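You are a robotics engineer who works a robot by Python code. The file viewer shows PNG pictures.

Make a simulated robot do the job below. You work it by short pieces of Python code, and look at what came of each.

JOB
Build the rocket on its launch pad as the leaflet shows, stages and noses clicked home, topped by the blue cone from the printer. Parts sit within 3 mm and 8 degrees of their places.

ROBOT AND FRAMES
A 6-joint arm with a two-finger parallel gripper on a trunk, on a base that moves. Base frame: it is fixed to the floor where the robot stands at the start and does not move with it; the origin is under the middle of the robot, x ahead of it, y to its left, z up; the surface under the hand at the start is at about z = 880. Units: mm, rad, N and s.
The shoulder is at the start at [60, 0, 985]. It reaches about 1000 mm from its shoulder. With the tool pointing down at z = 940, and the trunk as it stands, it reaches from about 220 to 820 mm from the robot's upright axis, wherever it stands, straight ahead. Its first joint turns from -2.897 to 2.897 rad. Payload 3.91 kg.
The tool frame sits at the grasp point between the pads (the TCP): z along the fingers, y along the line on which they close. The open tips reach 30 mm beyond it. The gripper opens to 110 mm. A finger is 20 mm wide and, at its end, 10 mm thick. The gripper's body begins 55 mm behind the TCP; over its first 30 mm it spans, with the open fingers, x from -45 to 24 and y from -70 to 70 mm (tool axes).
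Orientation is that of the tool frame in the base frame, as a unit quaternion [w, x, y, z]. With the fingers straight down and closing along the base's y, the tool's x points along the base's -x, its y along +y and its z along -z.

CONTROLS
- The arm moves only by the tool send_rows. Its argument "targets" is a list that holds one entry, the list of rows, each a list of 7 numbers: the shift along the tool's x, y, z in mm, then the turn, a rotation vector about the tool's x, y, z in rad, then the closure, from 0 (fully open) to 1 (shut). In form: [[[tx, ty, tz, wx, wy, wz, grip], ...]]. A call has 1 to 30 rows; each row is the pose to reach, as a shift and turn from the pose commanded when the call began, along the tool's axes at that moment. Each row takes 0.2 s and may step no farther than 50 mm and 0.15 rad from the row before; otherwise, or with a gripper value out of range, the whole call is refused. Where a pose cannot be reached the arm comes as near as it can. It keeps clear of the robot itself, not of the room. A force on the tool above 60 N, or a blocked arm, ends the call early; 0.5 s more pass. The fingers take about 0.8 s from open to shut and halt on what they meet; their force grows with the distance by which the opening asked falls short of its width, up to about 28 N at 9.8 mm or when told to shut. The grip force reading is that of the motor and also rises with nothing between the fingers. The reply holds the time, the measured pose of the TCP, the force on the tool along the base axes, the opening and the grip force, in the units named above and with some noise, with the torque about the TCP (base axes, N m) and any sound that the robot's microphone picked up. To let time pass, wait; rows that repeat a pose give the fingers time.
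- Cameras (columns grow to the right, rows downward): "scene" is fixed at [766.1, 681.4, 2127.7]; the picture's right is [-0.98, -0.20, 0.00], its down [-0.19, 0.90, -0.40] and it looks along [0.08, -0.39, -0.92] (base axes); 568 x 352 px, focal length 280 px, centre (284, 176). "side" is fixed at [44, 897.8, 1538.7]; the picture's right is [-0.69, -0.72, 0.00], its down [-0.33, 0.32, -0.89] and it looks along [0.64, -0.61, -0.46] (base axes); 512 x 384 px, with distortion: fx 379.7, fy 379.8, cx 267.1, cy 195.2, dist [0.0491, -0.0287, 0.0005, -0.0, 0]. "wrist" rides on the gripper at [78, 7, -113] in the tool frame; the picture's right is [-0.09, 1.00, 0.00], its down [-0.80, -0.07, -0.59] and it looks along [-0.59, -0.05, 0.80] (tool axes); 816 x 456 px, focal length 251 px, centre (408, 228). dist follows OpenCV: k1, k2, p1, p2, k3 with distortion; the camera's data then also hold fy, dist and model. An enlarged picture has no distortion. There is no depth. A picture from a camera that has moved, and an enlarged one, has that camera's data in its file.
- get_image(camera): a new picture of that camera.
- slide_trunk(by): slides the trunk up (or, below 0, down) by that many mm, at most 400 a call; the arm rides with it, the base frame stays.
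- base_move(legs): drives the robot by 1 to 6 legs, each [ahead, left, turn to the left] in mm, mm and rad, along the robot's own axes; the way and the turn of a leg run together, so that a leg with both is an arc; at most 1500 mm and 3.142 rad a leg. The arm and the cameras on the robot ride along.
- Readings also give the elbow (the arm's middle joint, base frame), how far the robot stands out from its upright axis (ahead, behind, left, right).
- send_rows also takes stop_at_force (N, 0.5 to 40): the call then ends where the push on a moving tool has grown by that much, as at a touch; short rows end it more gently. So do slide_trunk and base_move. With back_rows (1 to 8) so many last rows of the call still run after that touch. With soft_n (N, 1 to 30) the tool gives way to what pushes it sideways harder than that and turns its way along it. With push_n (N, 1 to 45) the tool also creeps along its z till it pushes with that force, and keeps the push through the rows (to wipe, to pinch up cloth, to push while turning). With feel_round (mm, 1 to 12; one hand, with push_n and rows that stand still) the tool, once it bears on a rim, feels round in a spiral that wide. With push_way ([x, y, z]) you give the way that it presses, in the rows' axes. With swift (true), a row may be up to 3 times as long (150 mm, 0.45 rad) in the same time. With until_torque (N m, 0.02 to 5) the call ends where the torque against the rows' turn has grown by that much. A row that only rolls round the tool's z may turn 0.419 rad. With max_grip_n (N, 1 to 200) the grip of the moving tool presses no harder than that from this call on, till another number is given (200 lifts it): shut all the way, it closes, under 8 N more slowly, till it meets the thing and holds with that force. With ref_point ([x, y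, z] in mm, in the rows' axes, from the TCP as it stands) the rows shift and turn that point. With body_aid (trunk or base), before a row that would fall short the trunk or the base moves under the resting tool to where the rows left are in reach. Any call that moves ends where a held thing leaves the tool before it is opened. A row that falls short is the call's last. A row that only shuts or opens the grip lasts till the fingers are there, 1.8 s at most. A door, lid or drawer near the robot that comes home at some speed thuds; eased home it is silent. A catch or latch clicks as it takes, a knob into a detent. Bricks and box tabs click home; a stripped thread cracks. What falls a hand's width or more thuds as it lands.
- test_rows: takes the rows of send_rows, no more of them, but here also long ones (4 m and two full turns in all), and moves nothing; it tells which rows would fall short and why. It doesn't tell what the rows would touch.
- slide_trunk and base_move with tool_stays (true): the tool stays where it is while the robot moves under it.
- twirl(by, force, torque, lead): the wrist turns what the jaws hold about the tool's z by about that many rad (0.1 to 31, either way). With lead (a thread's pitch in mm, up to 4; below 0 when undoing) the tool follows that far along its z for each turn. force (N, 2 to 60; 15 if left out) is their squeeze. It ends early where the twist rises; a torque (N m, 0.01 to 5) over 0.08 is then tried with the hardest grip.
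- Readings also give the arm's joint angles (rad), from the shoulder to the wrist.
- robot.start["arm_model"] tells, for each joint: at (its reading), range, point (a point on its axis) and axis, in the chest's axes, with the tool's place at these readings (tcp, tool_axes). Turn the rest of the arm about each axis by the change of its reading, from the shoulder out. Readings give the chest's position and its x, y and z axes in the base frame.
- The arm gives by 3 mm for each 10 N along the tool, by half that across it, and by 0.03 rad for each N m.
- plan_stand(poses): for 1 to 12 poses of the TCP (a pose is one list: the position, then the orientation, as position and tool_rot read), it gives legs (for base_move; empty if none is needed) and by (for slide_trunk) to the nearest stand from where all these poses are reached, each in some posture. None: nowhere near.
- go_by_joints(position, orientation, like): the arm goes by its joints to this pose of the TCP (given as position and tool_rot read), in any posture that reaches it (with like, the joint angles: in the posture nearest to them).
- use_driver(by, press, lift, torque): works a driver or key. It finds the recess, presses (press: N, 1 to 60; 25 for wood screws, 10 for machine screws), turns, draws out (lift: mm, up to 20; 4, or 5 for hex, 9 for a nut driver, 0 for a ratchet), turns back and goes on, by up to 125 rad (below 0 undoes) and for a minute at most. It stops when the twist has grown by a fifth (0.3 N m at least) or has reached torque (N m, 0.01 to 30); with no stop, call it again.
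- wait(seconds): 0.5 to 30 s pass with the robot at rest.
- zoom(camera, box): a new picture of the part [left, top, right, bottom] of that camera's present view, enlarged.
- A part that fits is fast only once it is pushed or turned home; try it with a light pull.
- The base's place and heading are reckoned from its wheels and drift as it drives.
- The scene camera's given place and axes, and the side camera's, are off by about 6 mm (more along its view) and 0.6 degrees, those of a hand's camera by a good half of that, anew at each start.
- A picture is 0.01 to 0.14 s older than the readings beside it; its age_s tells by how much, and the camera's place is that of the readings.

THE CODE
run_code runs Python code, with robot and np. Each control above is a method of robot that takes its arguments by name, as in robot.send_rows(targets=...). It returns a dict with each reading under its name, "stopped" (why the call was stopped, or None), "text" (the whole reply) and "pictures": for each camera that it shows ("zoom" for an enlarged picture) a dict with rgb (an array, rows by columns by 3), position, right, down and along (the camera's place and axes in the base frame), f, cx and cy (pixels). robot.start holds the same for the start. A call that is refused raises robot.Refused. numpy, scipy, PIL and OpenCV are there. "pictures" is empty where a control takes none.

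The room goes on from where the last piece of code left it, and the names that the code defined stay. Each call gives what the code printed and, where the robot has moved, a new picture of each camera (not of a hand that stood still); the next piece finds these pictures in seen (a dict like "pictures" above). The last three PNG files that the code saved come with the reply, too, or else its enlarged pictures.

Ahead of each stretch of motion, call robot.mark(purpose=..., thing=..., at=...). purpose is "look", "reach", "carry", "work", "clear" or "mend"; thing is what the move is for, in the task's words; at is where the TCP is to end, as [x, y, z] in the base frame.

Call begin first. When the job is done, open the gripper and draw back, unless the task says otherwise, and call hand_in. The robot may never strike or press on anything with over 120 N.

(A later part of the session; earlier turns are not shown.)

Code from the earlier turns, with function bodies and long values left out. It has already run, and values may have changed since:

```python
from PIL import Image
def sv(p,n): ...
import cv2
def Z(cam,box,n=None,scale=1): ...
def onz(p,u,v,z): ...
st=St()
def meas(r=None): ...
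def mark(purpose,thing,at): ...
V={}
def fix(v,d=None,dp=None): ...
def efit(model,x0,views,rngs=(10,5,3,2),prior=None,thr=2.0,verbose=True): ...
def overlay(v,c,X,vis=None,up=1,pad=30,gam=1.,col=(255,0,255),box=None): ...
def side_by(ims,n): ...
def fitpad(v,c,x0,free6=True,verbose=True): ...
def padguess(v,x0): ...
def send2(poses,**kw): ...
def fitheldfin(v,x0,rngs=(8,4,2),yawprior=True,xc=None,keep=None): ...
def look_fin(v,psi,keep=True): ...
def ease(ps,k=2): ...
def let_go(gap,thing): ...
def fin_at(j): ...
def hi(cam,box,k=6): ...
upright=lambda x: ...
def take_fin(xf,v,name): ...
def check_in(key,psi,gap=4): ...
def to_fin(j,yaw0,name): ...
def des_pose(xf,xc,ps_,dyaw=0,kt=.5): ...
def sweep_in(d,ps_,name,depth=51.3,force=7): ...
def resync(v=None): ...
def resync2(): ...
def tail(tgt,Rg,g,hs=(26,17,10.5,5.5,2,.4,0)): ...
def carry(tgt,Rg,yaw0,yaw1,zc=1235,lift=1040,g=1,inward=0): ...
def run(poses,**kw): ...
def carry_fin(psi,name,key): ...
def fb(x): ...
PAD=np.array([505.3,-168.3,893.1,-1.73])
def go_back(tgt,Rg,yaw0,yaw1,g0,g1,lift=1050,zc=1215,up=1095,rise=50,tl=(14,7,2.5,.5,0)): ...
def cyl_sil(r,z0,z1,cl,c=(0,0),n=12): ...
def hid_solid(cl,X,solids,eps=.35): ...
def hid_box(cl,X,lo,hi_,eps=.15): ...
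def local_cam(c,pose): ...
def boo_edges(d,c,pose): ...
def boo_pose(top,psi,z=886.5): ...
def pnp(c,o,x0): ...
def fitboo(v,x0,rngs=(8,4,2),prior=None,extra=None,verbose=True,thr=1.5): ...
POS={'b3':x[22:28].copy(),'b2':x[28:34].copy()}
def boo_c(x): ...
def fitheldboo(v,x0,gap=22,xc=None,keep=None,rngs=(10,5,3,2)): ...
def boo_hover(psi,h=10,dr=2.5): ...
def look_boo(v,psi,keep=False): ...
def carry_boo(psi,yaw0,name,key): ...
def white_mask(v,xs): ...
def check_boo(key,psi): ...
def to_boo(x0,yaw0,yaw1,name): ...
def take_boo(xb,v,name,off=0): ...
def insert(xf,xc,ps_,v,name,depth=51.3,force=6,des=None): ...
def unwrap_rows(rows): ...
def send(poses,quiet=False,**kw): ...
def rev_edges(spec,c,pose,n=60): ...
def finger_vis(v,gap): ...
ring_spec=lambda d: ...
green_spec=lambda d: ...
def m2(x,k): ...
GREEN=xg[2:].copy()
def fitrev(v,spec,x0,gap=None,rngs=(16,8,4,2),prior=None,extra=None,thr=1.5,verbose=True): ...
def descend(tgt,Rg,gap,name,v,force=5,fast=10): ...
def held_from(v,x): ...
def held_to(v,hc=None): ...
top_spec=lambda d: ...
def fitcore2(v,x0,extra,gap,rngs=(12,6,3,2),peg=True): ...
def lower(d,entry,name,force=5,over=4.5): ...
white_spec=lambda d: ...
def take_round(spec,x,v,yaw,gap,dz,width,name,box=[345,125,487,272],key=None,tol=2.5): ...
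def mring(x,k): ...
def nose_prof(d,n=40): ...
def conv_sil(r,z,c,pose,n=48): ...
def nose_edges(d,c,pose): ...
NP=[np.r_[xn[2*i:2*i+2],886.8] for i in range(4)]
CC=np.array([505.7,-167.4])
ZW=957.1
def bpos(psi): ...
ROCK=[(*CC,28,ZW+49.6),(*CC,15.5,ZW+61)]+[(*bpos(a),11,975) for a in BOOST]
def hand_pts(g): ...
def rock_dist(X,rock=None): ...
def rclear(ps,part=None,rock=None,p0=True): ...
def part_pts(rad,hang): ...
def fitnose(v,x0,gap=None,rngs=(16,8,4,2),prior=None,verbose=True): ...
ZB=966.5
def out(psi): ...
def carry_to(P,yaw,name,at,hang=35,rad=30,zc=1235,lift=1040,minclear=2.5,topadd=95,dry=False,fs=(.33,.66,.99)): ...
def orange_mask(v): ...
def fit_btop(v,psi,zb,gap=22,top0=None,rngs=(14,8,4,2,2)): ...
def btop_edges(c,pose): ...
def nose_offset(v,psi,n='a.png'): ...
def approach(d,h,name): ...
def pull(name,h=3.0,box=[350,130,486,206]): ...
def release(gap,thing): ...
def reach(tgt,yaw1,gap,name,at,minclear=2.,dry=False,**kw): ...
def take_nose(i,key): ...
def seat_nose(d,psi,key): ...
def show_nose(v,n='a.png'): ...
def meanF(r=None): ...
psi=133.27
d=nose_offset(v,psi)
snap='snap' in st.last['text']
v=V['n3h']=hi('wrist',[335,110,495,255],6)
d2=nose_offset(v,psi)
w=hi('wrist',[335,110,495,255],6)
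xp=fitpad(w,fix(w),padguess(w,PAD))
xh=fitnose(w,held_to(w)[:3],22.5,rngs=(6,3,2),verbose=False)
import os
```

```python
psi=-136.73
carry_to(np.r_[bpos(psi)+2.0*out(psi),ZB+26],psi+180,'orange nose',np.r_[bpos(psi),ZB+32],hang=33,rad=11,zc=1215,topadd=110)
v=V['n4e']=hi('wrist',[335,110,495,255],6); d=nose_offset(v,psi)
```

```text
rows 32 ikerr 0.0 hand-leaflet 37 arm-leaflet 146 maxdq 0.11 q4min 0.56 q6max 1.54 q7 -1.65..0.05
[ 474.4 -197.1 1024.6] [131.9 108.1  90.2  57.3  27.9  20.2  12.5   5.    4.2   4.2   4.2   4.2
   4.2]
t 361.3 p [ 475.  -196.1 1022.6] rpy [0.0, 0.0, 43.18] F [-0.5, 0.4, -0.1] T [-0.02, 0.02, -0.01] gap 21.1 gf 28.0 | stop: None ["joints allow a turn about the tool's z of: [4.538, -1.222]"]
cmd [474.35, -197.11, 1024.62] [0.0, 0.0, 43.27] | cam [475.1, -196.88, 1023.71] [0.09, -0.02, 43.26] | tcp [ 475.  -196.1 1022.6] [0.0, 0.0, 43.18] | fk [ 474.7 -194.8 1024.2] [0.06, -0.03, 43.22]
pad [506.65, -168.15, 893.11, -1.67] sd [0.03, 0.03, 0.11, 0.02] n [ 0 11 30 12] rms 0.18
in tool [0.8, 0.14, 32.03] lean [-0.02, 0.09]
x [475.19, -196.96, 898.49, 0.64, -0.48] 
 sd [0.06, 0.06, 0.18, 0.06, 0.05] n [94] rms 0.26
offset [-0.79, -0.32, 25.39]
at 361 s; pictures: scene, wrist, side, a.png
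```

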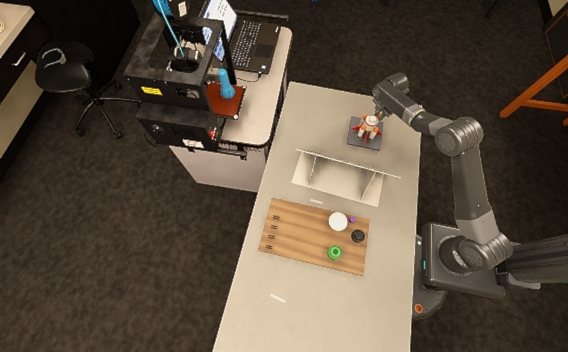

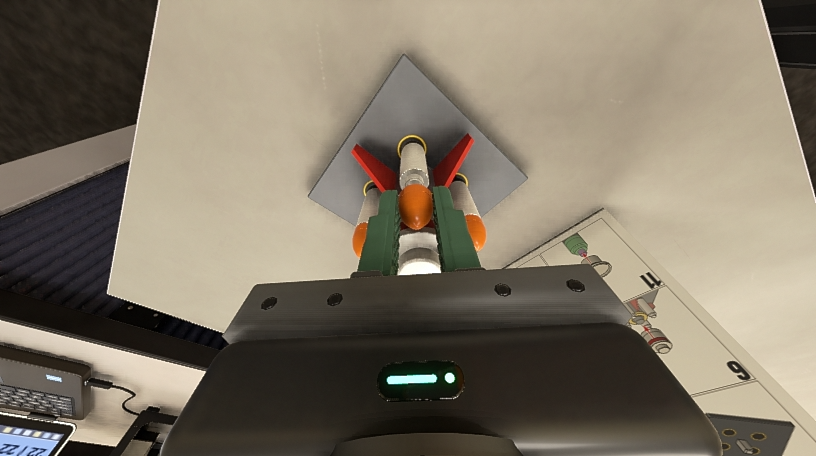

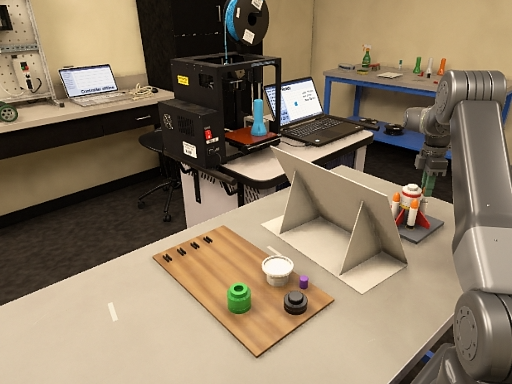

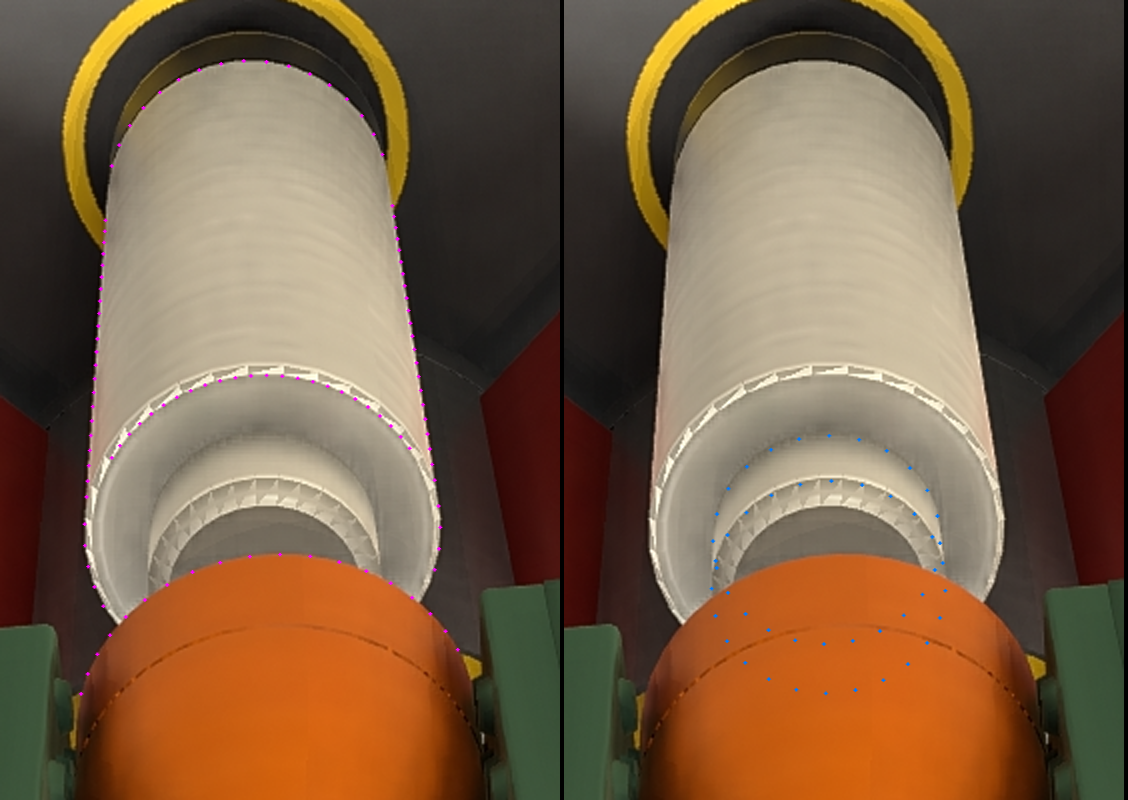

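```python
d[:2]-=[.2,.3]
ok=seat_nose(d,psi,'n4')
if ok: pull('orange nose',3.6); print(meanF())
```

```text
t 362.5 p [ 473.2 -197.  1012.6] rpy [0.0, 0.0, 43.18] F [-0.3, 0.7, 0.1] T [-0.02, -0.01, 0.01] gap 21.1 gf 28.1 | stop: None ["joints allow a turn about the tool's z of: [4.538, -1.222]"]
pad [505.12, -168.61, 892.98, -1.73] sd [0.03, 0.02, 0.1, 0.02] n [ 0 11 30 12] rms 0.15
in tool [0.7, 0.1, 32.24] lean [-0.16, -0.0]
x [473.42, -197.47, 898.39, 0.7, -0.63] 
 sd [0.07, 0.06, 0.18, 0.06, 0.05] n [86] rms 0.23
offset [-0.46, -1.17, 14.98]
t 365.5 p [ 474.4 -195.2  997.1] rpy [0.0, 0.0, 43.18] F [-0.8, -0.6, 2.0] T [0.01, 0.01, 0.0] gap 21.1 gf 28.3 | stop: stopped in row 12: the force on the tool changed by as much as was asked; the commanded pose now lies on the row's line, as far along as the tool got ["joints allow a turn about the tool's z of: [4.538, -1.222]", 'heard: snap', "stopped in row 12: the force on the tool changed by as much as was asked; the commanded pose now lies on the row's line, as far along as the tool got"]
went down 15.5 of 15.0
pad [506.22, -169.09, 892.32, -1.75] sd [0.03, 0.02, 0.09, 0.02] n [ 0 11 30 12] rms 0.15
in tool [1.6, 0.12, 31.23] lean [-0.02, 0.01]
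x [475.28, -198.44, 897.74, 0.85, -0.31] 
 sd [0.27, 0.21, 0.19, 0.22, 0.29] n [53] rms 0.15
offset [-0.53, -0.54, 0.86]
t 366.4 p [ 475.2 -195.7 1000.1] rpy [0.04, 0.11, 43.18] F [0.7, 0.8, -2.8] T [-0.09, 0.03, 0.02] gap 21.1 gf 28.5 | stop: None ['mean force: [0.13, 0.32, -2.37]', "joints allow a turn about the tool's z of: [4.538, -1.222]"]
[ 0.1  0.3 -2.4]
at 366 s; pictures: scene, wrist, side, a.png
```

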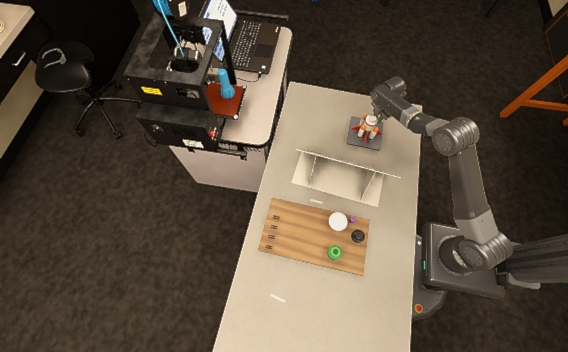

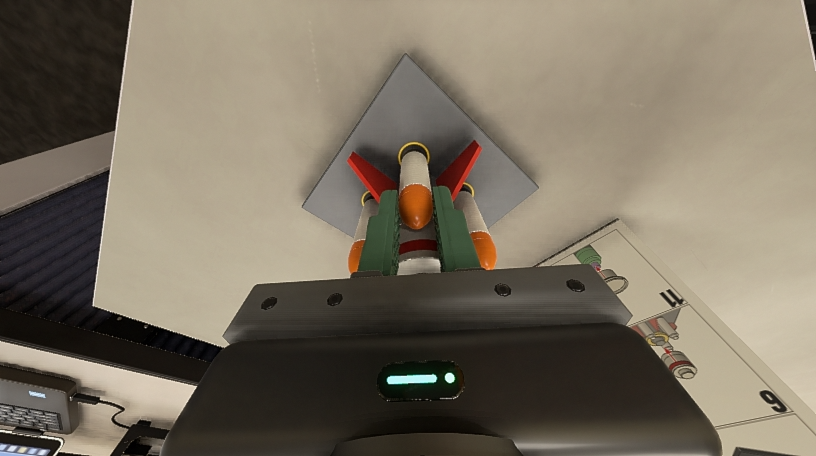

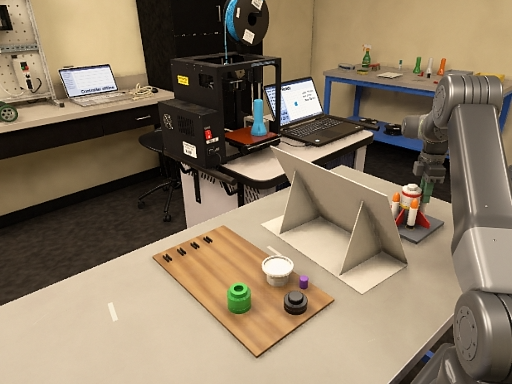

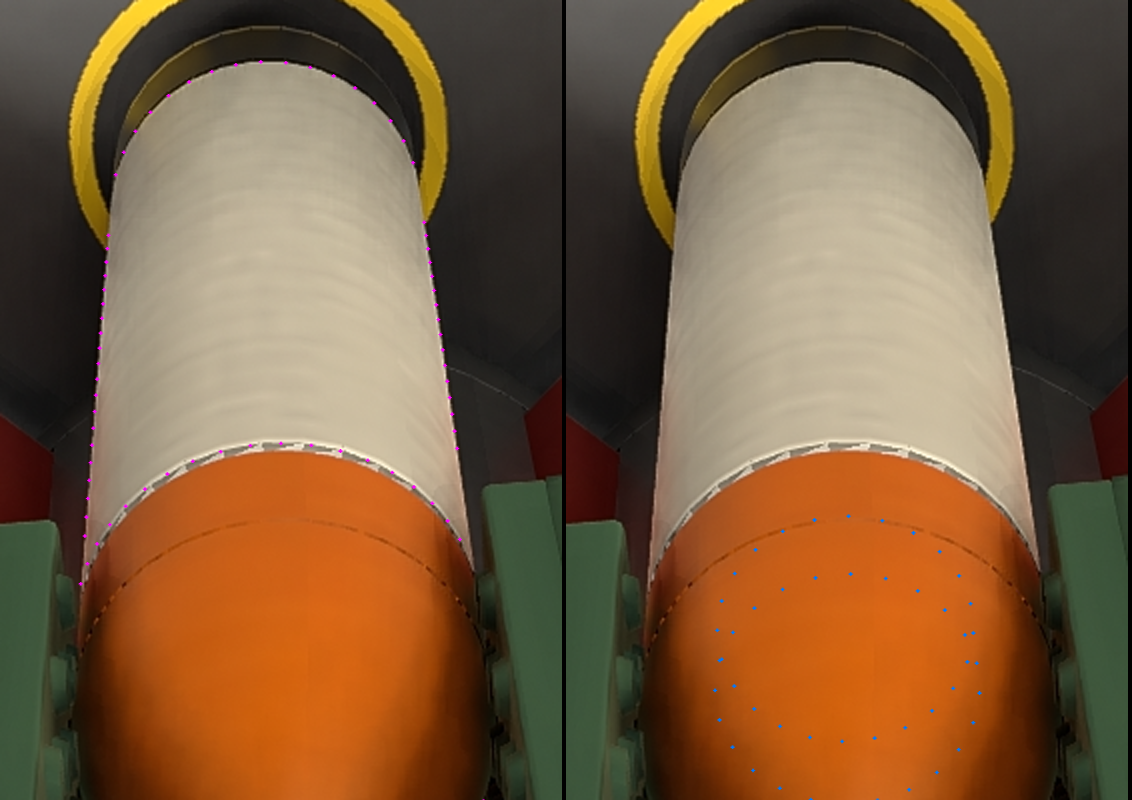

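```python
vs=V['sd6']=Z('side',[220,245,320,320]); vc=V['sc6']=Z('scene',[316,200,376,270])
black_spec=lambda d:dict(sil=[(d[0],2,d[1]-2)],circ=[(d[0],d[1],'far'),(d[0],0,'near'),(d[2],d[3],'far'),(d[2],d[4],'near')],solid=[(d[0],0,d[1]+.5),(d[2],d[1],d[3]+.5)])
purp_spec=lambda d:dict(sil=[(d[0],2,d[1]-2)],circ=[(d[0],d[1],'far'),(d[0],0,'near')],solid=[(d[0],0,d[1]+.5)])
cup_spec=lambda d:dict(sil=[(d[0],2,d[4]-14)],circ=[(d[0],0,'near'),(d[1],d[3],'all'),(d[2],d[3],'all'),(d[1],d[4],'near'),(d[2],d[5],d[3])],solid=[(d[0],0,d[4]),(d[1],d[4],d[3])])
def fitdims(view,specf,xy,d0,rngs=(10,6,3,2),prior=None,z=886.8):
    def m(x,k):
        X,T,vis=rev_edges(specf(x[2:]),view,[x[0],x[1],z,0]); return view,X,T,vis
    x=efit(m,np.r_[xy,d0],[view],rngs=rngs,prior=prior,thr=1.5); o=m(x,0); return x,o[1][o[3]]
sd=lambda u,w,z=886.8:onz(vs,u/2,w/2,z)[:2]
xg,Xg=fitdims(vs,green_spec,sd(200,625),GREEN)
xk,Xk=fitdims(vs,black_spec,sd(770,628),[28,22,18,33,23])
xq,Xq=fitdims(vs,purp_spec,sd(855,422),[11,28])
xc,Xc=fitdims(vs,cup_spec,sd(588,358),[28,39.5,35,47,41,41])
side_by([overlay(vs,vs,np.vstack([Xg,Xk,Xq,Xc]),up=3)],'a.png')
```

```text
x [584.76, 471.34, 27.74, 39.95, 20.26, 51.99, 11.27] 
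 sd [0.16, 0.13, 0.09, 0.41, 0.08, 0.19, 0.07] n [190] rms 0.26
x [490.64, 377.44, 27.92, 21.49, 15.32, 35.23, 20.2] 
 sd [0.13, 0.16, 0.09, 0.35, 0.28, 0.51, 0.0] n [94] rms 0.28
x [523.4, 310.87, 10.79, 26.7] 
 sd [0.15, 0.18, 0.09, 0.36] n [75] rms 0.21
x [589.18, 338.48, 28.05, 39.88, 39.87, 46.25, 40.01, 35.83] 
 sd [0.18, 0.19, 0.13, 0.08, 0.09, 0.21, 0.27, 0.3] n [208] rms 0.25
at 366 s; pictures: a.png
```

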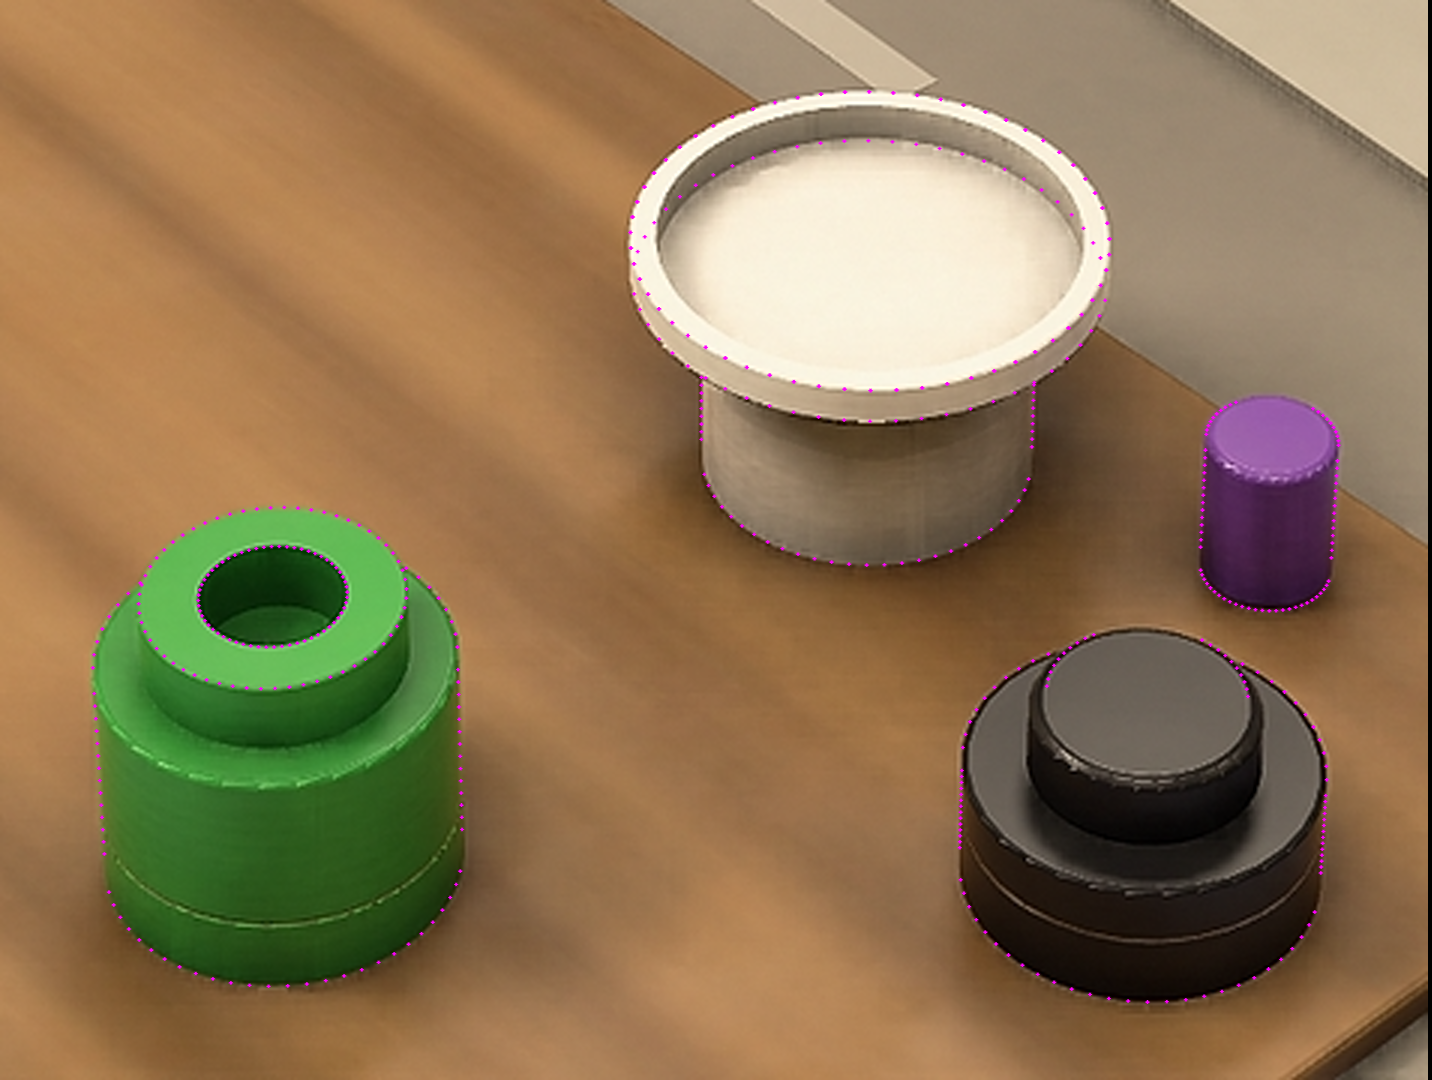

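```python
POS.update(black=np.array([491.6,375.,886.8]),purple=np.array([524.5,308.4,886.8]),cup=np.array([590.5,336.,886.8]),green=np.array([586.,468.8,886.8]))
release(33,'orange nose')
reach(POS['black']+[0,0,35+45],0,72,'black stage',POS['black']+[0,0,35],rise=105); ROCK.append((*bpos(psi),11,997))
v=V['k1']=hi('wrist',[345,110,487,235],6); sv(v,'a.png')
```

```text
t 367.5 p [ 475.6 -195.8  998.4] rpy [0.04, 0.11, 43.18] F [-0.2, 0.3, -0.1] T [-0.01, 0.01, 0.0] gap 33.3 gf 0.1 | stop: None ["joints allow a turn about the tool's z of: [4.538, -1.222]"]
rows 27 ikerr 0.0 hand-leaflet 40 arm-leaflet 141 maxdq 0.13 q4min 0.68 q6max 1.52 q7 -1.64..0.14
[  5.4   7.9  20.5  48.8  78.8 101.  127.7 160.1 193.1]
t 373.8 p [491.1 374.8 965.5] rpy [0.23, 0.0, -0.11] F [1.1, -0.5, -0.8] T [0.0, -0.02, -0.01] gap 72.3 gf 0.2 | stop: None ["joints allow a turn about the tool's z of: [2.793, -3.142]"]
cmd [491.6, 375.0, 966.8] [0.0, 0.0, 0.0] | cam [491.84, 374.29, 966.69] [0.09, -0.07, 0.01] | tcp [491.1 374.8 965.5] [0.23, 0.0, -0.11] | fk [491.5 374.5 965.7] [0.14, 0.09, 0.02]
at 374 s; pictures: scene, wrist, side, a.png
```

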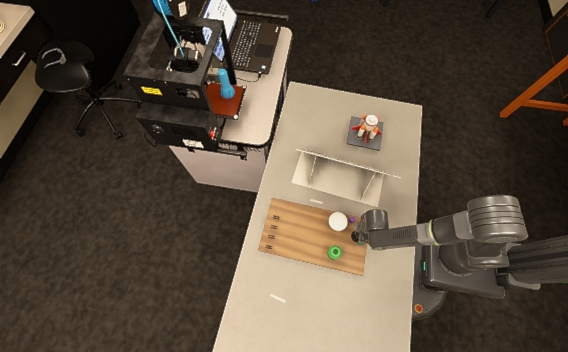

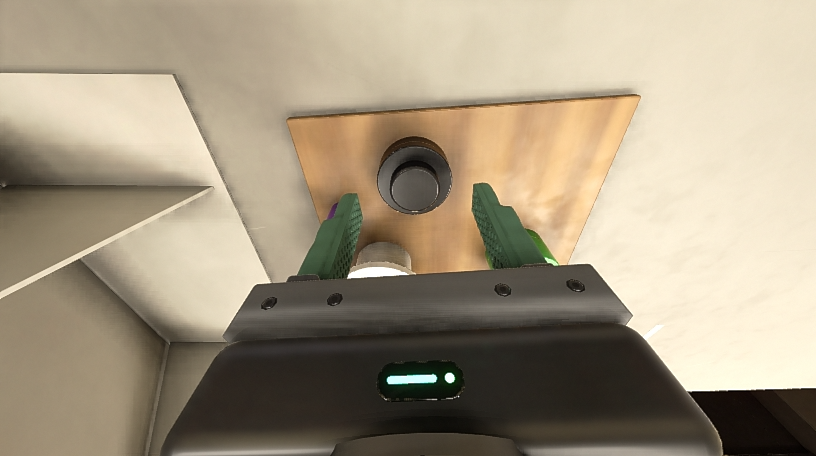

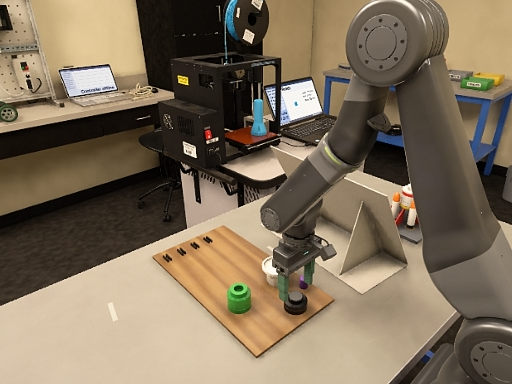

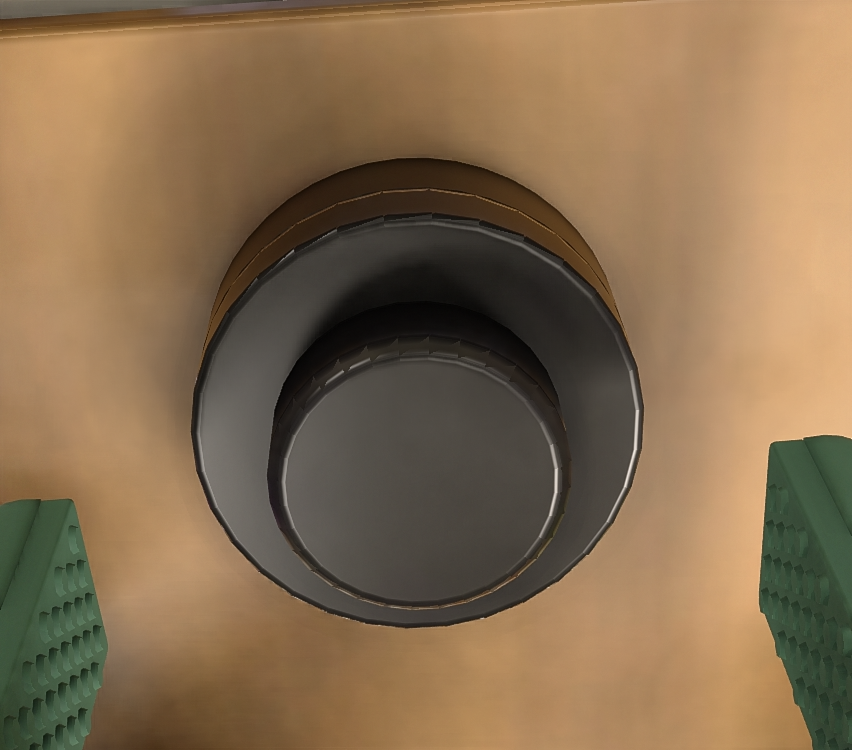

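```python
c=fix(v)
black_spec=lambda d:dict(sil=[(d[0],2,d[1]-2)],circ=[(d[0],d[1],'far'),(d[0],0,'near'),(d[0],d[1],'near'),(d[2],d[3],'far')],solid=[(d[0],0,d[1]+.5),(d[2],d[1],d[3]+.5)])
def m(x,k):
    X,T,vis=rev_edges(black_spec(np.r_[27.9,x[3:]]),c,[x[0],x[1],x[2],0]); return c,X,T,vis
x=efit(m,np.r_[POS['black'],21.5,18,31.5],[v],rngs=(20,10,6,3,2),thr=1.5,prior=lambda x:np.array([(x[2]-886.8)*.7]))
BLACK=np.r_[27.9,x[3:]]; o=m(x,0); side_by([overlay(v,c,o[1][o[3]])],'a.png')
assert np.hypot(*(x[:2]-POS['black'][:2]))<4 and efit.sd[0]<.3
w=take_round(black_spec(BLACK),x[:3],v,0,72,35.5,56,'black stage',key='k2')
```

```text
x [492.32, 374.4, 887.8, 20.88, 15.61, 35.09] 
 sd [0.05, 0.02, 0.22, 0.16, 0.07, 0.21] n [125] rms 0.44
t 376.0 p [492.  375.6 923. ] rpy [0.23, 0.11, -0.11] F [-0.7, -0.7, 0.1] T [0.04, 0.0, -0.01] gap 72.3 gf 0.1 | stop: None ["joints allow a turn about the tool's z of: [2.793, -3.142]"]
x [491.59, 374.06, 887.14] 
 sd [0.04, 0.02, 0.06] n [123] rms 0.58
in tool [0.12, -0.81, 35.18] lean [-0.04, 0.21]
t 377.0 p [491.8 375.5 923.1] rpy [0.23, 0.23, 0.0] F [0.8, -0.1, 1.9] T [0.04, -0.06, -0.01] gap 54.2 gf 27.6 | stop: None ['mean force: [-0.03, -0.08, 0.4]', "joints allow a turn about the tool's z of: [2.793, -3.142]"]
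x [491.09, 375.54, 886.86] 
 sd [0.03, 0.02, 0.06] n [116] rms 0.5
in tool [-0.02, 0.09, 35.3] lean [0.09, 0.21]
at 377 s; pictures: scene, wrist, side, a.png, b.png
```

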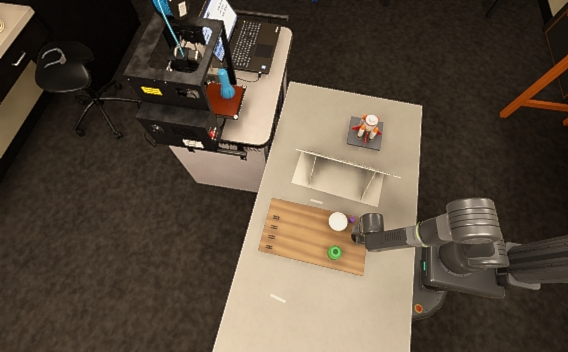

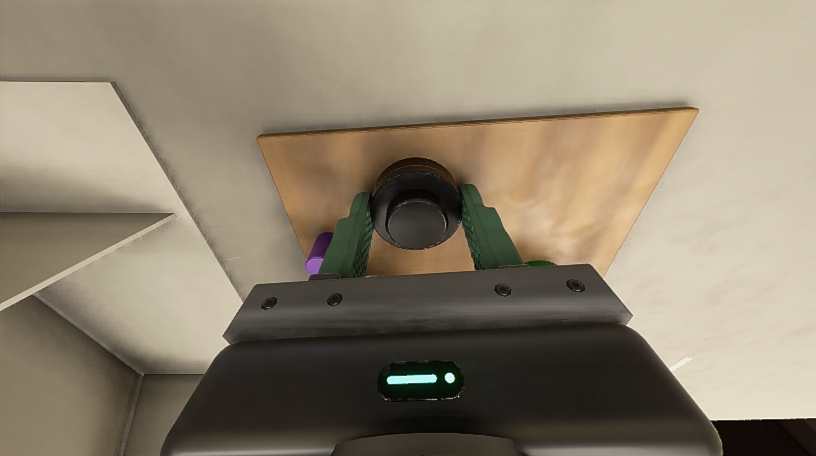

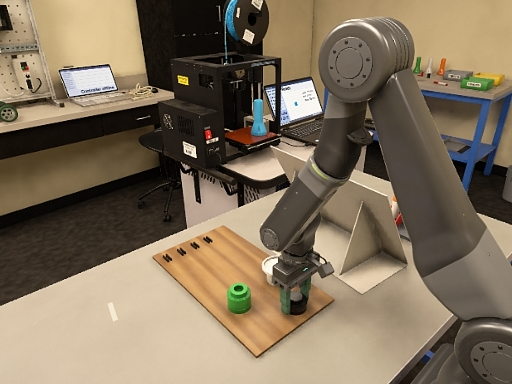

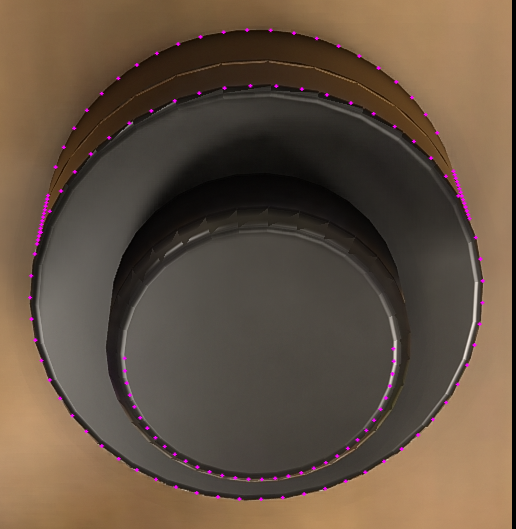

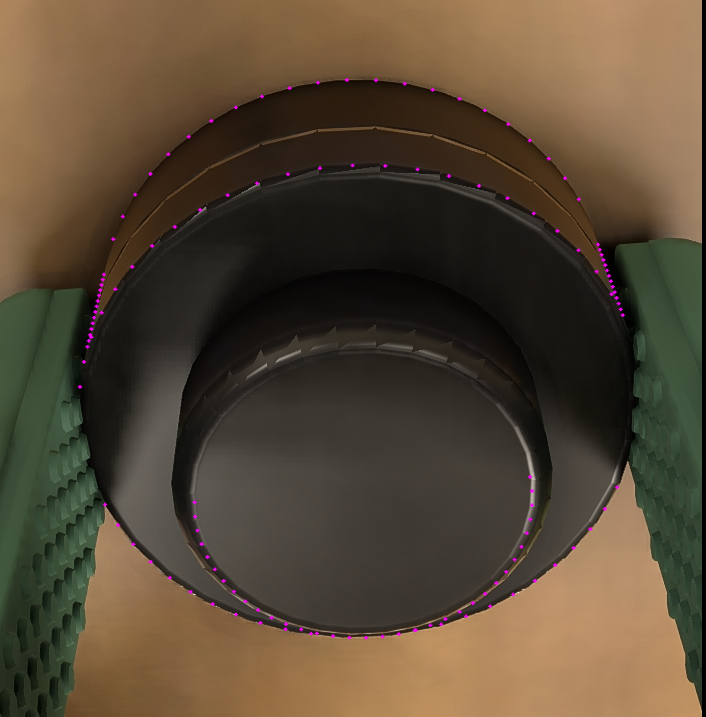

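```python
ZK=ZW+49.8
carry_to(np.r_[CC,ZK+27],-1.7,'black stage',np.r_[CC,ZK+35],hang=36,rad=28,zc=1225,topadd=100)
v=V['k3']=hi('wrist',[335,95,495,260],6)
def fit_under(v,spec,x0,held,gap=56,prior=None,rngs=(12,6,3,2)):
    """fit a stage that stands under the held one (held: list of world cylinders x,y,r,z0,z1)"""
    return fitrev(v,spec,x0,gap,rngs=rngs,prior=prior,extra=lambda c,X:~hid_solid(np.array(c['position']),X,held,.0))
xp=fitpad(v,fix(v),padguess(v,PAD))
xh=fitrev(v,black_spec(BLACK),held_to(v)[:3],56,rngs=(6,3,2)); held_from(v,xh); Xh=fitrev.X
wspec=dict(sil=[(28,26,48)],circ=[(28.05,33.5,'near'),(28.05,43.4,'near'),(28,49.1,'near')],solid=[(28,0,49.6)])
z0=xp[2]+64.0
xu=fit_under(v,wspec,np.r_[xp[:2]+[.3,.7],z0],[(xh[0],xh[1],28.6,xh[2],xh[2]+22)],prior=lambda x:np.array([(x[2]-z0)*4]))
side_by([overlay(v,fix(v),np.vstack([Xh,fitrev.X]),pad=100)],'a.png'); d=xh-xu-[0,0,49.8]; print(d)
```

```text
rows 28 ikerr 0.0 hand-leaflet 44 arm-leaflet 142 maxdq 0.13 q4min 0.60 q6max 1.59 q7 -0.80..0.14
[ 505.7 -167.5 1069.2] [165.8 140.5 124.2  95.1  63.7  52.8  41.8  32.8  26.3  21.3  17.8  16.2
  15.8]
t 383.6 p [ 507.  -168.3 1069. ] rpy [-0.12, 0.11, -1.38] F [-0.3, -0.4, -0.1] T [0.03, 0.03, -0.05] gap 54.2 gf 27.6 | stop: None ["joints allow a turn about the tool's z of: [3.665, -2.094]"]
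cmd [505.68, -167.49, 1069.2] [0.0, 0.0, -1.7] | cam [505.6, -167.85, 1069.98] [-0.21, 0.11, -1.29] | tcp [ 507.  -168.3 1069. ] [-0.12, 0.11, -1.38] | fk [ 507.6 -167.9 1070.8] [-0.1, 0.11, -1.33]
pad [505.06, -167.45, 893.39, -1.66] sd [0.04, 0.02, 0.17, 0.03] n [ 6 11 11  5] rms 0.33
x [505.66, -167.81, 1034.67] 
 sd [0.04, 0.02, 0.06] n [107] rms 0.45
in tool [-0.13, 0.16, 35.31] lean [0.11, -0.21]
x [504.8, -167.6, 957.45] 
 sd [0.05, 0.02, 0.19] n [84] rms 0.39
[ 0.9 -0.2 27.4]
at 384 s; pictures: scene, wrist, side, a.png
```

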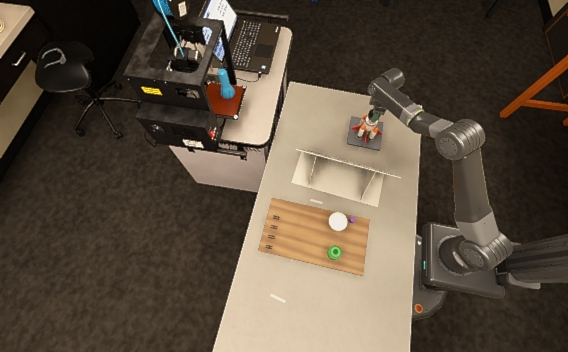

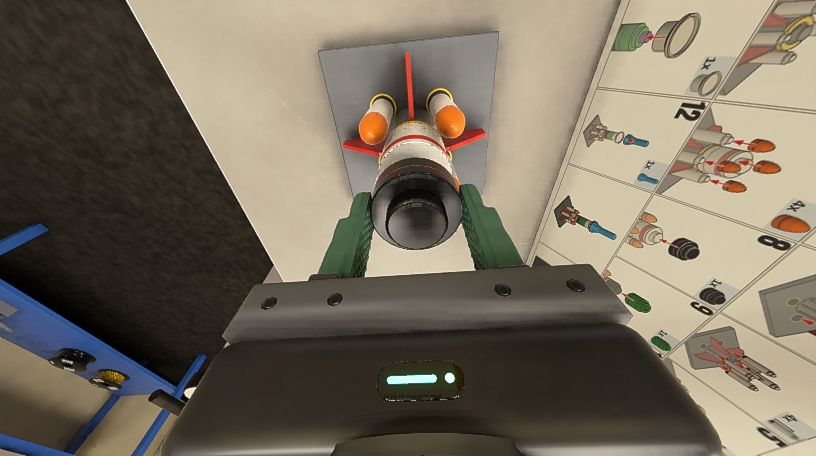

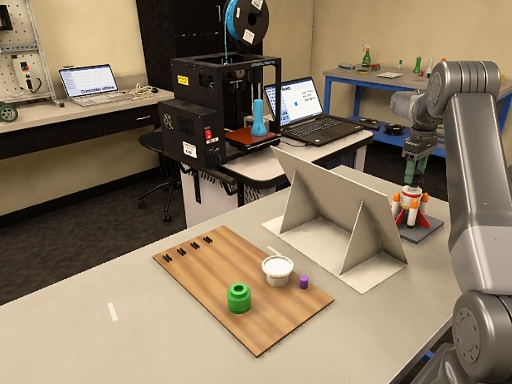

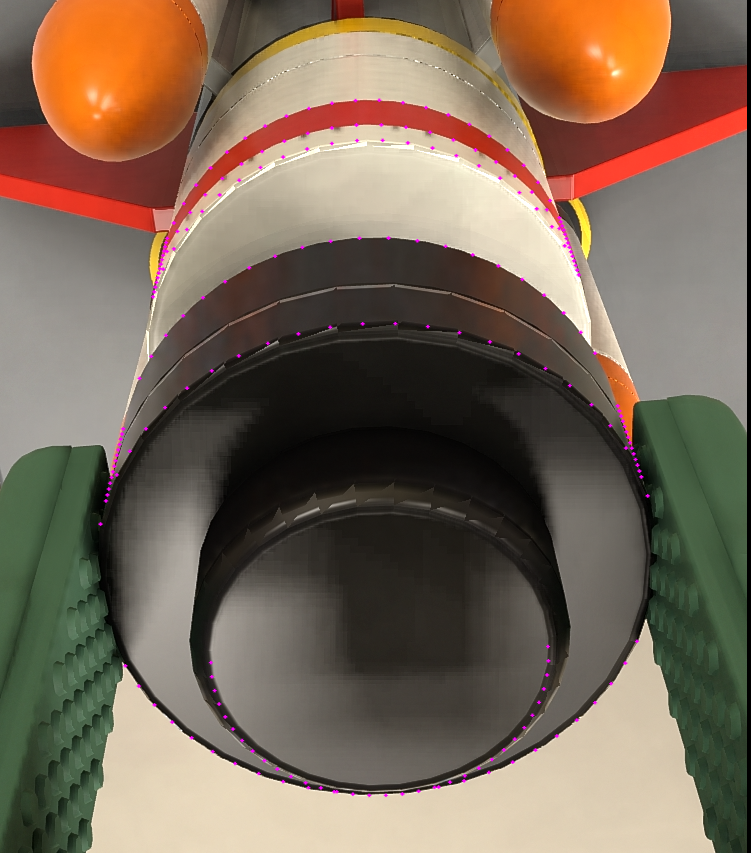

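```python
def black_offset(v):
    xp=fitpad(v,fix(v),padguess(v,PAD))
    xh=fitrev(v,black_spec(BLACK),held_to(v)[:3],56,rngs=(4,3,2),verbose=False); held_from(v,xh); Xh=fitrev.X
    z0=xp[2]+64.0
    xu=fit_under(v,wspec,np.r_[xp[:2]+[0,.3],z0],[(xh[0],xh[1],28.6,xh[2],xh[2]+22)],prior=lambda x:np.array([(x[2]-z0)*4]),rngs=(8,4,2))
    side_by([overlay(v,fix(v),np.vstack([Xh,fitrev.X]),pad=100)],'a.png'); d=xh-xu-[0,0,49.8]; print('offset',np.round(d,2).tolist()); return d
approach(d,17.5,'black stage')
v=V['k4']=hi('wrist',[335,95,495,260],6); d=black_offset(v)
assert np.hypot(*d[:2])<2
hrem=lower(d,11.8,'black stage',force=9,over=7); snap='snap' in st.last['text']
v=V['k5']=hi('wrist',[335,95,495,260],6); d2=black_offset(v)
```

```text
t 385.1 p [ 505.3 -167.6 1060.8] rpy [-0.12, 0.23, -1.38] F [-0.6, -0.2, -0.3] T [0.0, -0.01, 0.0] gap 54.2 gf 27.8 | stop: None ["joints allow a turn about the tool's z of: [3.665, -2.094]"]
pad [506.27, -167.53, 891.68, -1.68] sd [0.03, 0.02, 0.14, 0.03] n [ 6 13 15  2] rms 0.25
in tool [-0.1, 0.14, 35.29] lean [0.02, -0.08]
x [505.86, -167.89, 955.84] 
 sd [0.06, 0.02, 0.18] n [84] rms 0.43
offset [-0.11, 0.12, 18.15]
t 388.2 p [ 503.3 -167.7 1043.6] rpy [-0.12, 0.11, -1.38] F [1.4, -1.4, 0.6] T [0.01, -0.03, 0.02] gap 54.2 gf 27.8 | stop: stopped in row 13: the force on the tool changed by as much as was asked; the commanded pose now lies on the row's line, as far along as the tool got ["joints allow a turn about the tool's z of: [3.665, -2.094]", 'heard: snap', "stopped in row 13: the force on the tool changed by as much as was asked; the commanded pose now lies on the row's line, as far along as the tool got"]
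went down 17.2 of 18.2
pad [504.81, -167.54, 892.64, -1.74] sd [0.03, 0.01, 0.12, 0.02] n [ 4 16 20  4] rms 0.17
in tool [-0.12, 0.16, 35.32] lean [0.07, -0.18]
x [504.44, -167.26, 956.87] 
 sd [0.07, 0.03, 0.21] n [55] rms 0.52
offset [-0.39, 0.09, 1.64]
at 388 s; pictures: scene, wrist, side, a.png
```

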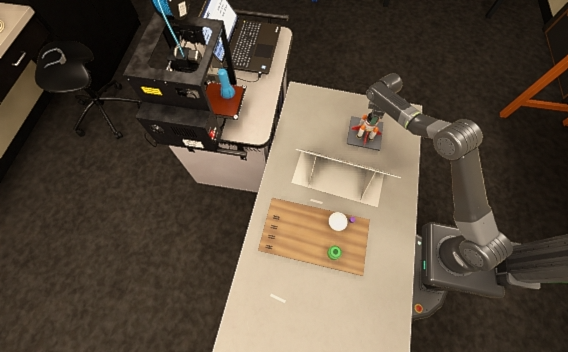

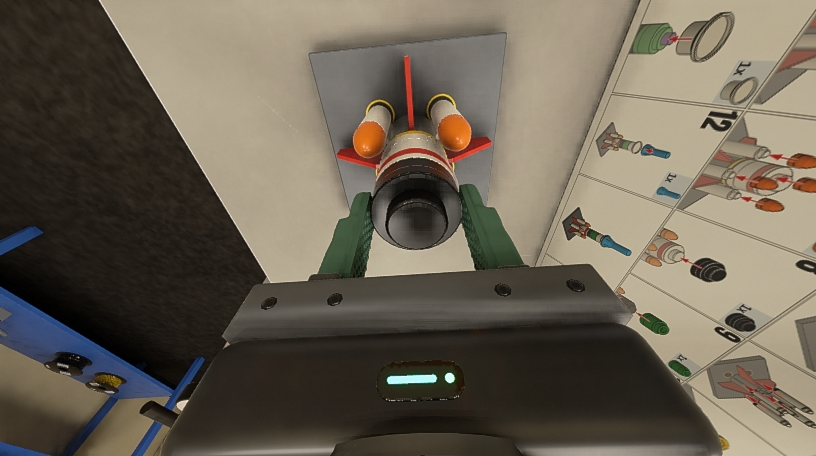

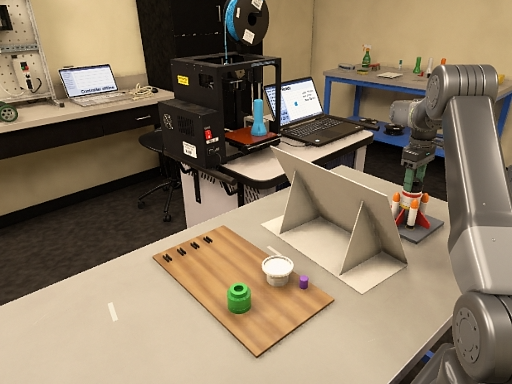

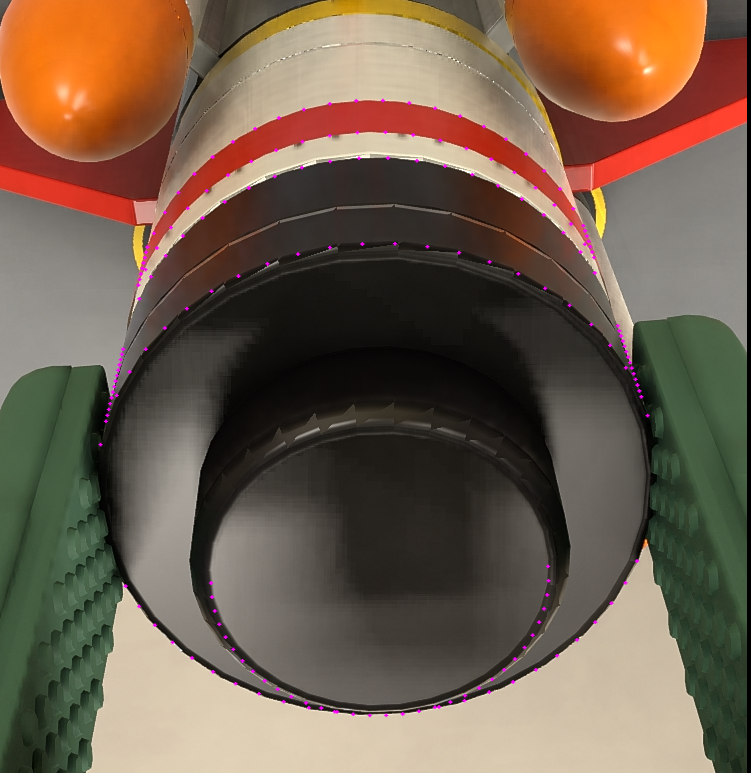

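```python
def press_pull(name,hp=4.5,hu=2.8,box=[335,95,495,260],fn=None):
    p0=st.p.copy(); mark('work',name,meas()[0])
    r=send([(p0-[0,0,h],st.R,1) for h in (hp*.4,hp*.8,hp,hp,hp)]); v1=hi('wrist',box,6)
    r=send([(p0+[0,0,h],st.R,1) for h in (-hp*.4,hu*.3,hu,hu,hu)]); v2=hi('wrist',box,6); pull.p0=p0
    return v1,v2
v1,v2=press_pull('black stage')
black_offset(v1); black_offset(v2)
side_by([cv2.resize(w['rgb'][170:470,330:630],None,fx=2,fy=2,interpolation=cv2.INTER_CUBIC) for w in (V['k5'],v1,v2)],'a.png')
```

```text
t 389.4 p [ 503.4 -167.4 1043.6] rpy [-0.35, 0.11, -1.38] F [0.5, -1.9, 9.3] T [0.01, -0.01, 0.0] gap 54.2 gf 28.0 | stop: None ['mean force: [-0.11, -1.69, 9.99]', "joints allow a turn about the tool's z of: [3.665, -2.094]"]
t 390.5 p [ 505.1 -166.4 1045.7] rpy [-0.23, -0.23, -1.95] F [-0.2, -1.8, -2.4] T [-0.16, 0.04, 0.0] gap 54.2 gf 28.2 | stop: None ['mean force: [-0.11, -1.31, -2.84]', "joints allow a turn about the tool's z of: [3.665, -2.094]"]
pad [505.56, -167.5, 891.54, -1.71] sd [0.03, 0.02, 0.12, 0.03] n [ 5 15 19  3] rms 0.31
in tool [-0.12, 0.16, 35.33] lean [0.01, -0.22]
x [505.19, -167.2, 955.76] 
 sd [0.07, 0.03, 0.21] n [52] rms 0.47
offset [-0.4, 0.09, 1.62]
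pad [505.31, -168.05, 892.47, -1.67] sd [0.03, 0.01, 0.11, 0.03] n [ 4 16 21  4] rms 0.19
in tool [-0.1, 0.19, 35.37] lean [-0.2, -0.35]
x [505.47, -167.02, 956.68] 
 sd [0.07, 0.04, 0.22] n [52] rms 0.6
offset [-0.73, 0.18, 2.48]
at 391 s; pictures: scene, wrist, side, a.png
```

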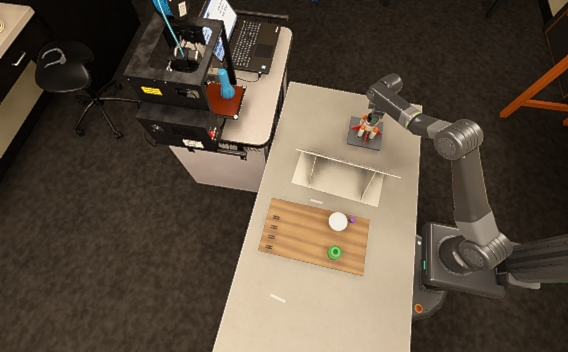

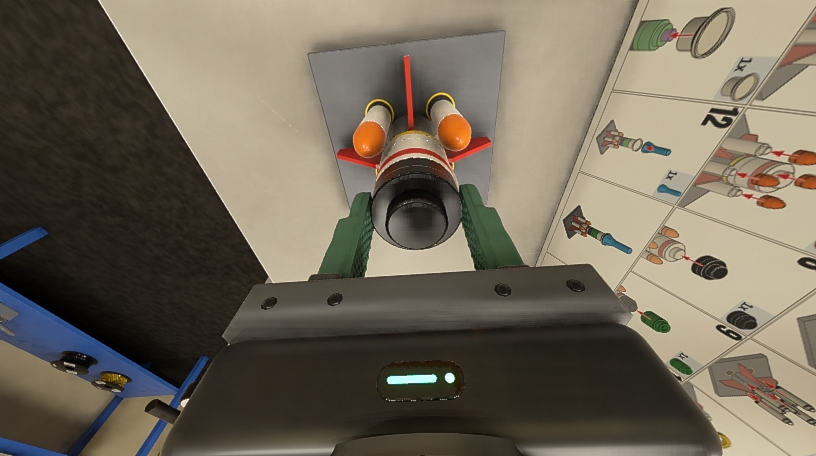

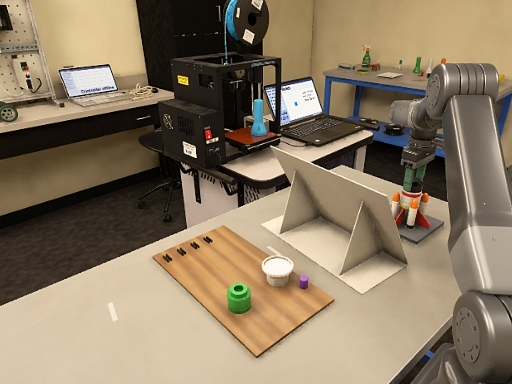

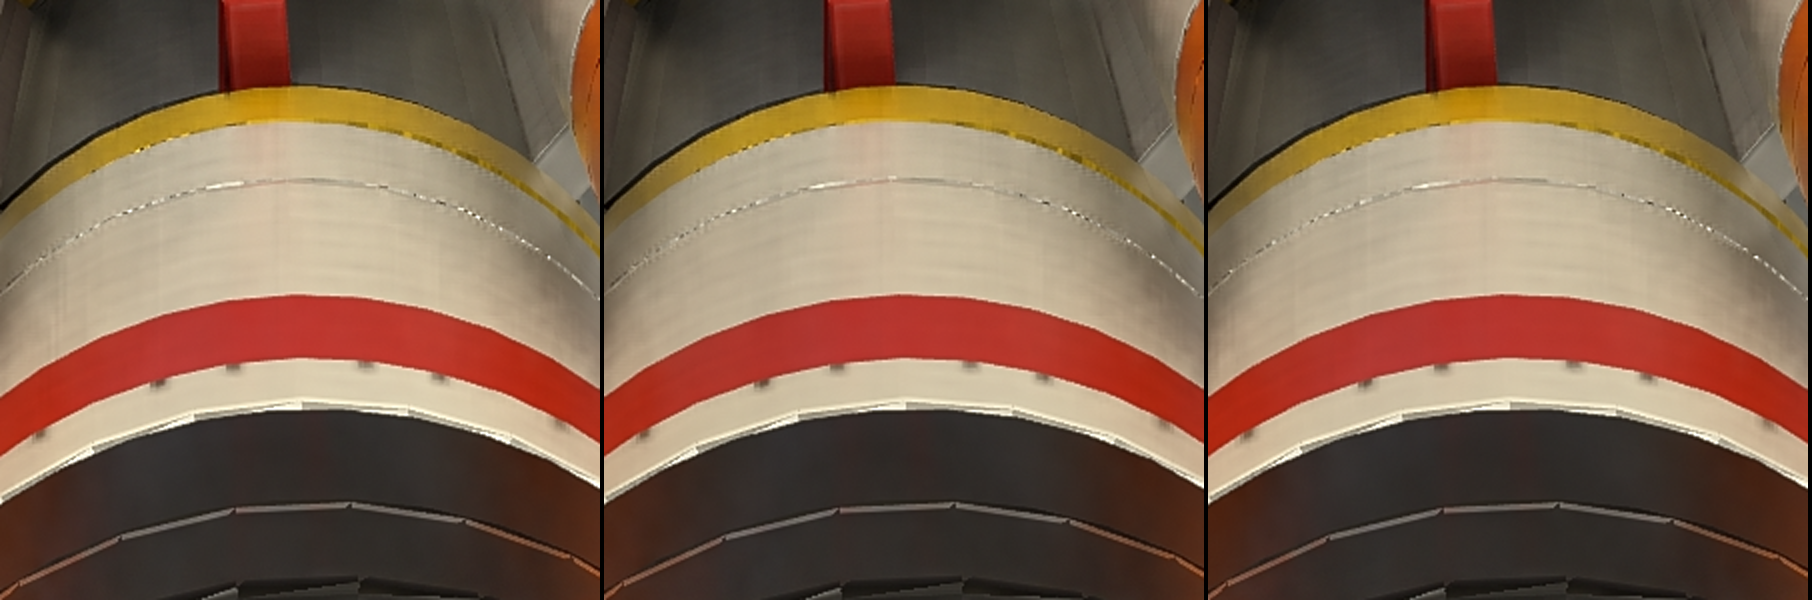

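```python
ZK=ZW+50.5; ROCK+= [(*CC,28,ZK+22),(*CC,18,ZK+34.5)]
release(68,'black stage')
reach(POS['green']+[0,0,40+52],0,72,'green stage',POS['green']+[0,0,40],rise=85,zc=1225)
v=V['g1']=hi('wrist',[345,110,487,245],6)
x=fitrev(v,green_spec(GREEN),POS['green'],72,rngs=(20,10,6,3,2),prior=lambda x:np.array([(x[2]-886.8)*.7]))
side_by([overlay(v,fix(v),fitrev.X,pad=80)],'a.png')
```

```text
t 391.4 p [ 505.5 -166.  1043.5] rpy [0.23, 0.12, -1.72] F [0.9, 0.5, -0.4] T [-0.02, 0.02, 0.01] gap 68.5 gf 0.1 | stop: None ["joints allow a turn about the tool's z of: [3.665, -2.094]"]
rows 27 ikerr 0.0 hand-leaflet 50 arm-leaflet 151 maxdq 0.10 q4min 0.67 q6max 1.57 q7 -0.80..0.30
[  6.    7.1  28.8  62.7  89.2 115.3 148.3 181.9 213.7]
t 397.6 p [587.7 469.6 979.6] rpy [-0.11, -0.0, -0.11] F [-0.1, 0.7, -0.4] T [0.03, 0.01, 0.04] gap 71.3 gf 0.0 | stop: None ["joints allow a turn about the tool's z of: [2.618, -3.316]"]
cmd [586.0, 468.8, 978.8] [0.0, 0.0, 0.0] | cam [586.59, 468.3, 979.46] [-0.12, -0.11, -0.12] | tcp [587.7 469.6 979.6] [-0.11, -0.0, -0.11] | fk [586.  469.3 980.7] [0.02, -0.14, -0.15]
x [585.81, 468.05, 887.22] 
 sd [0.04, 0.01, 0.07] n [194] rms 0.33
at 398 s; pictures: scene, wrist, side, a.png
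```

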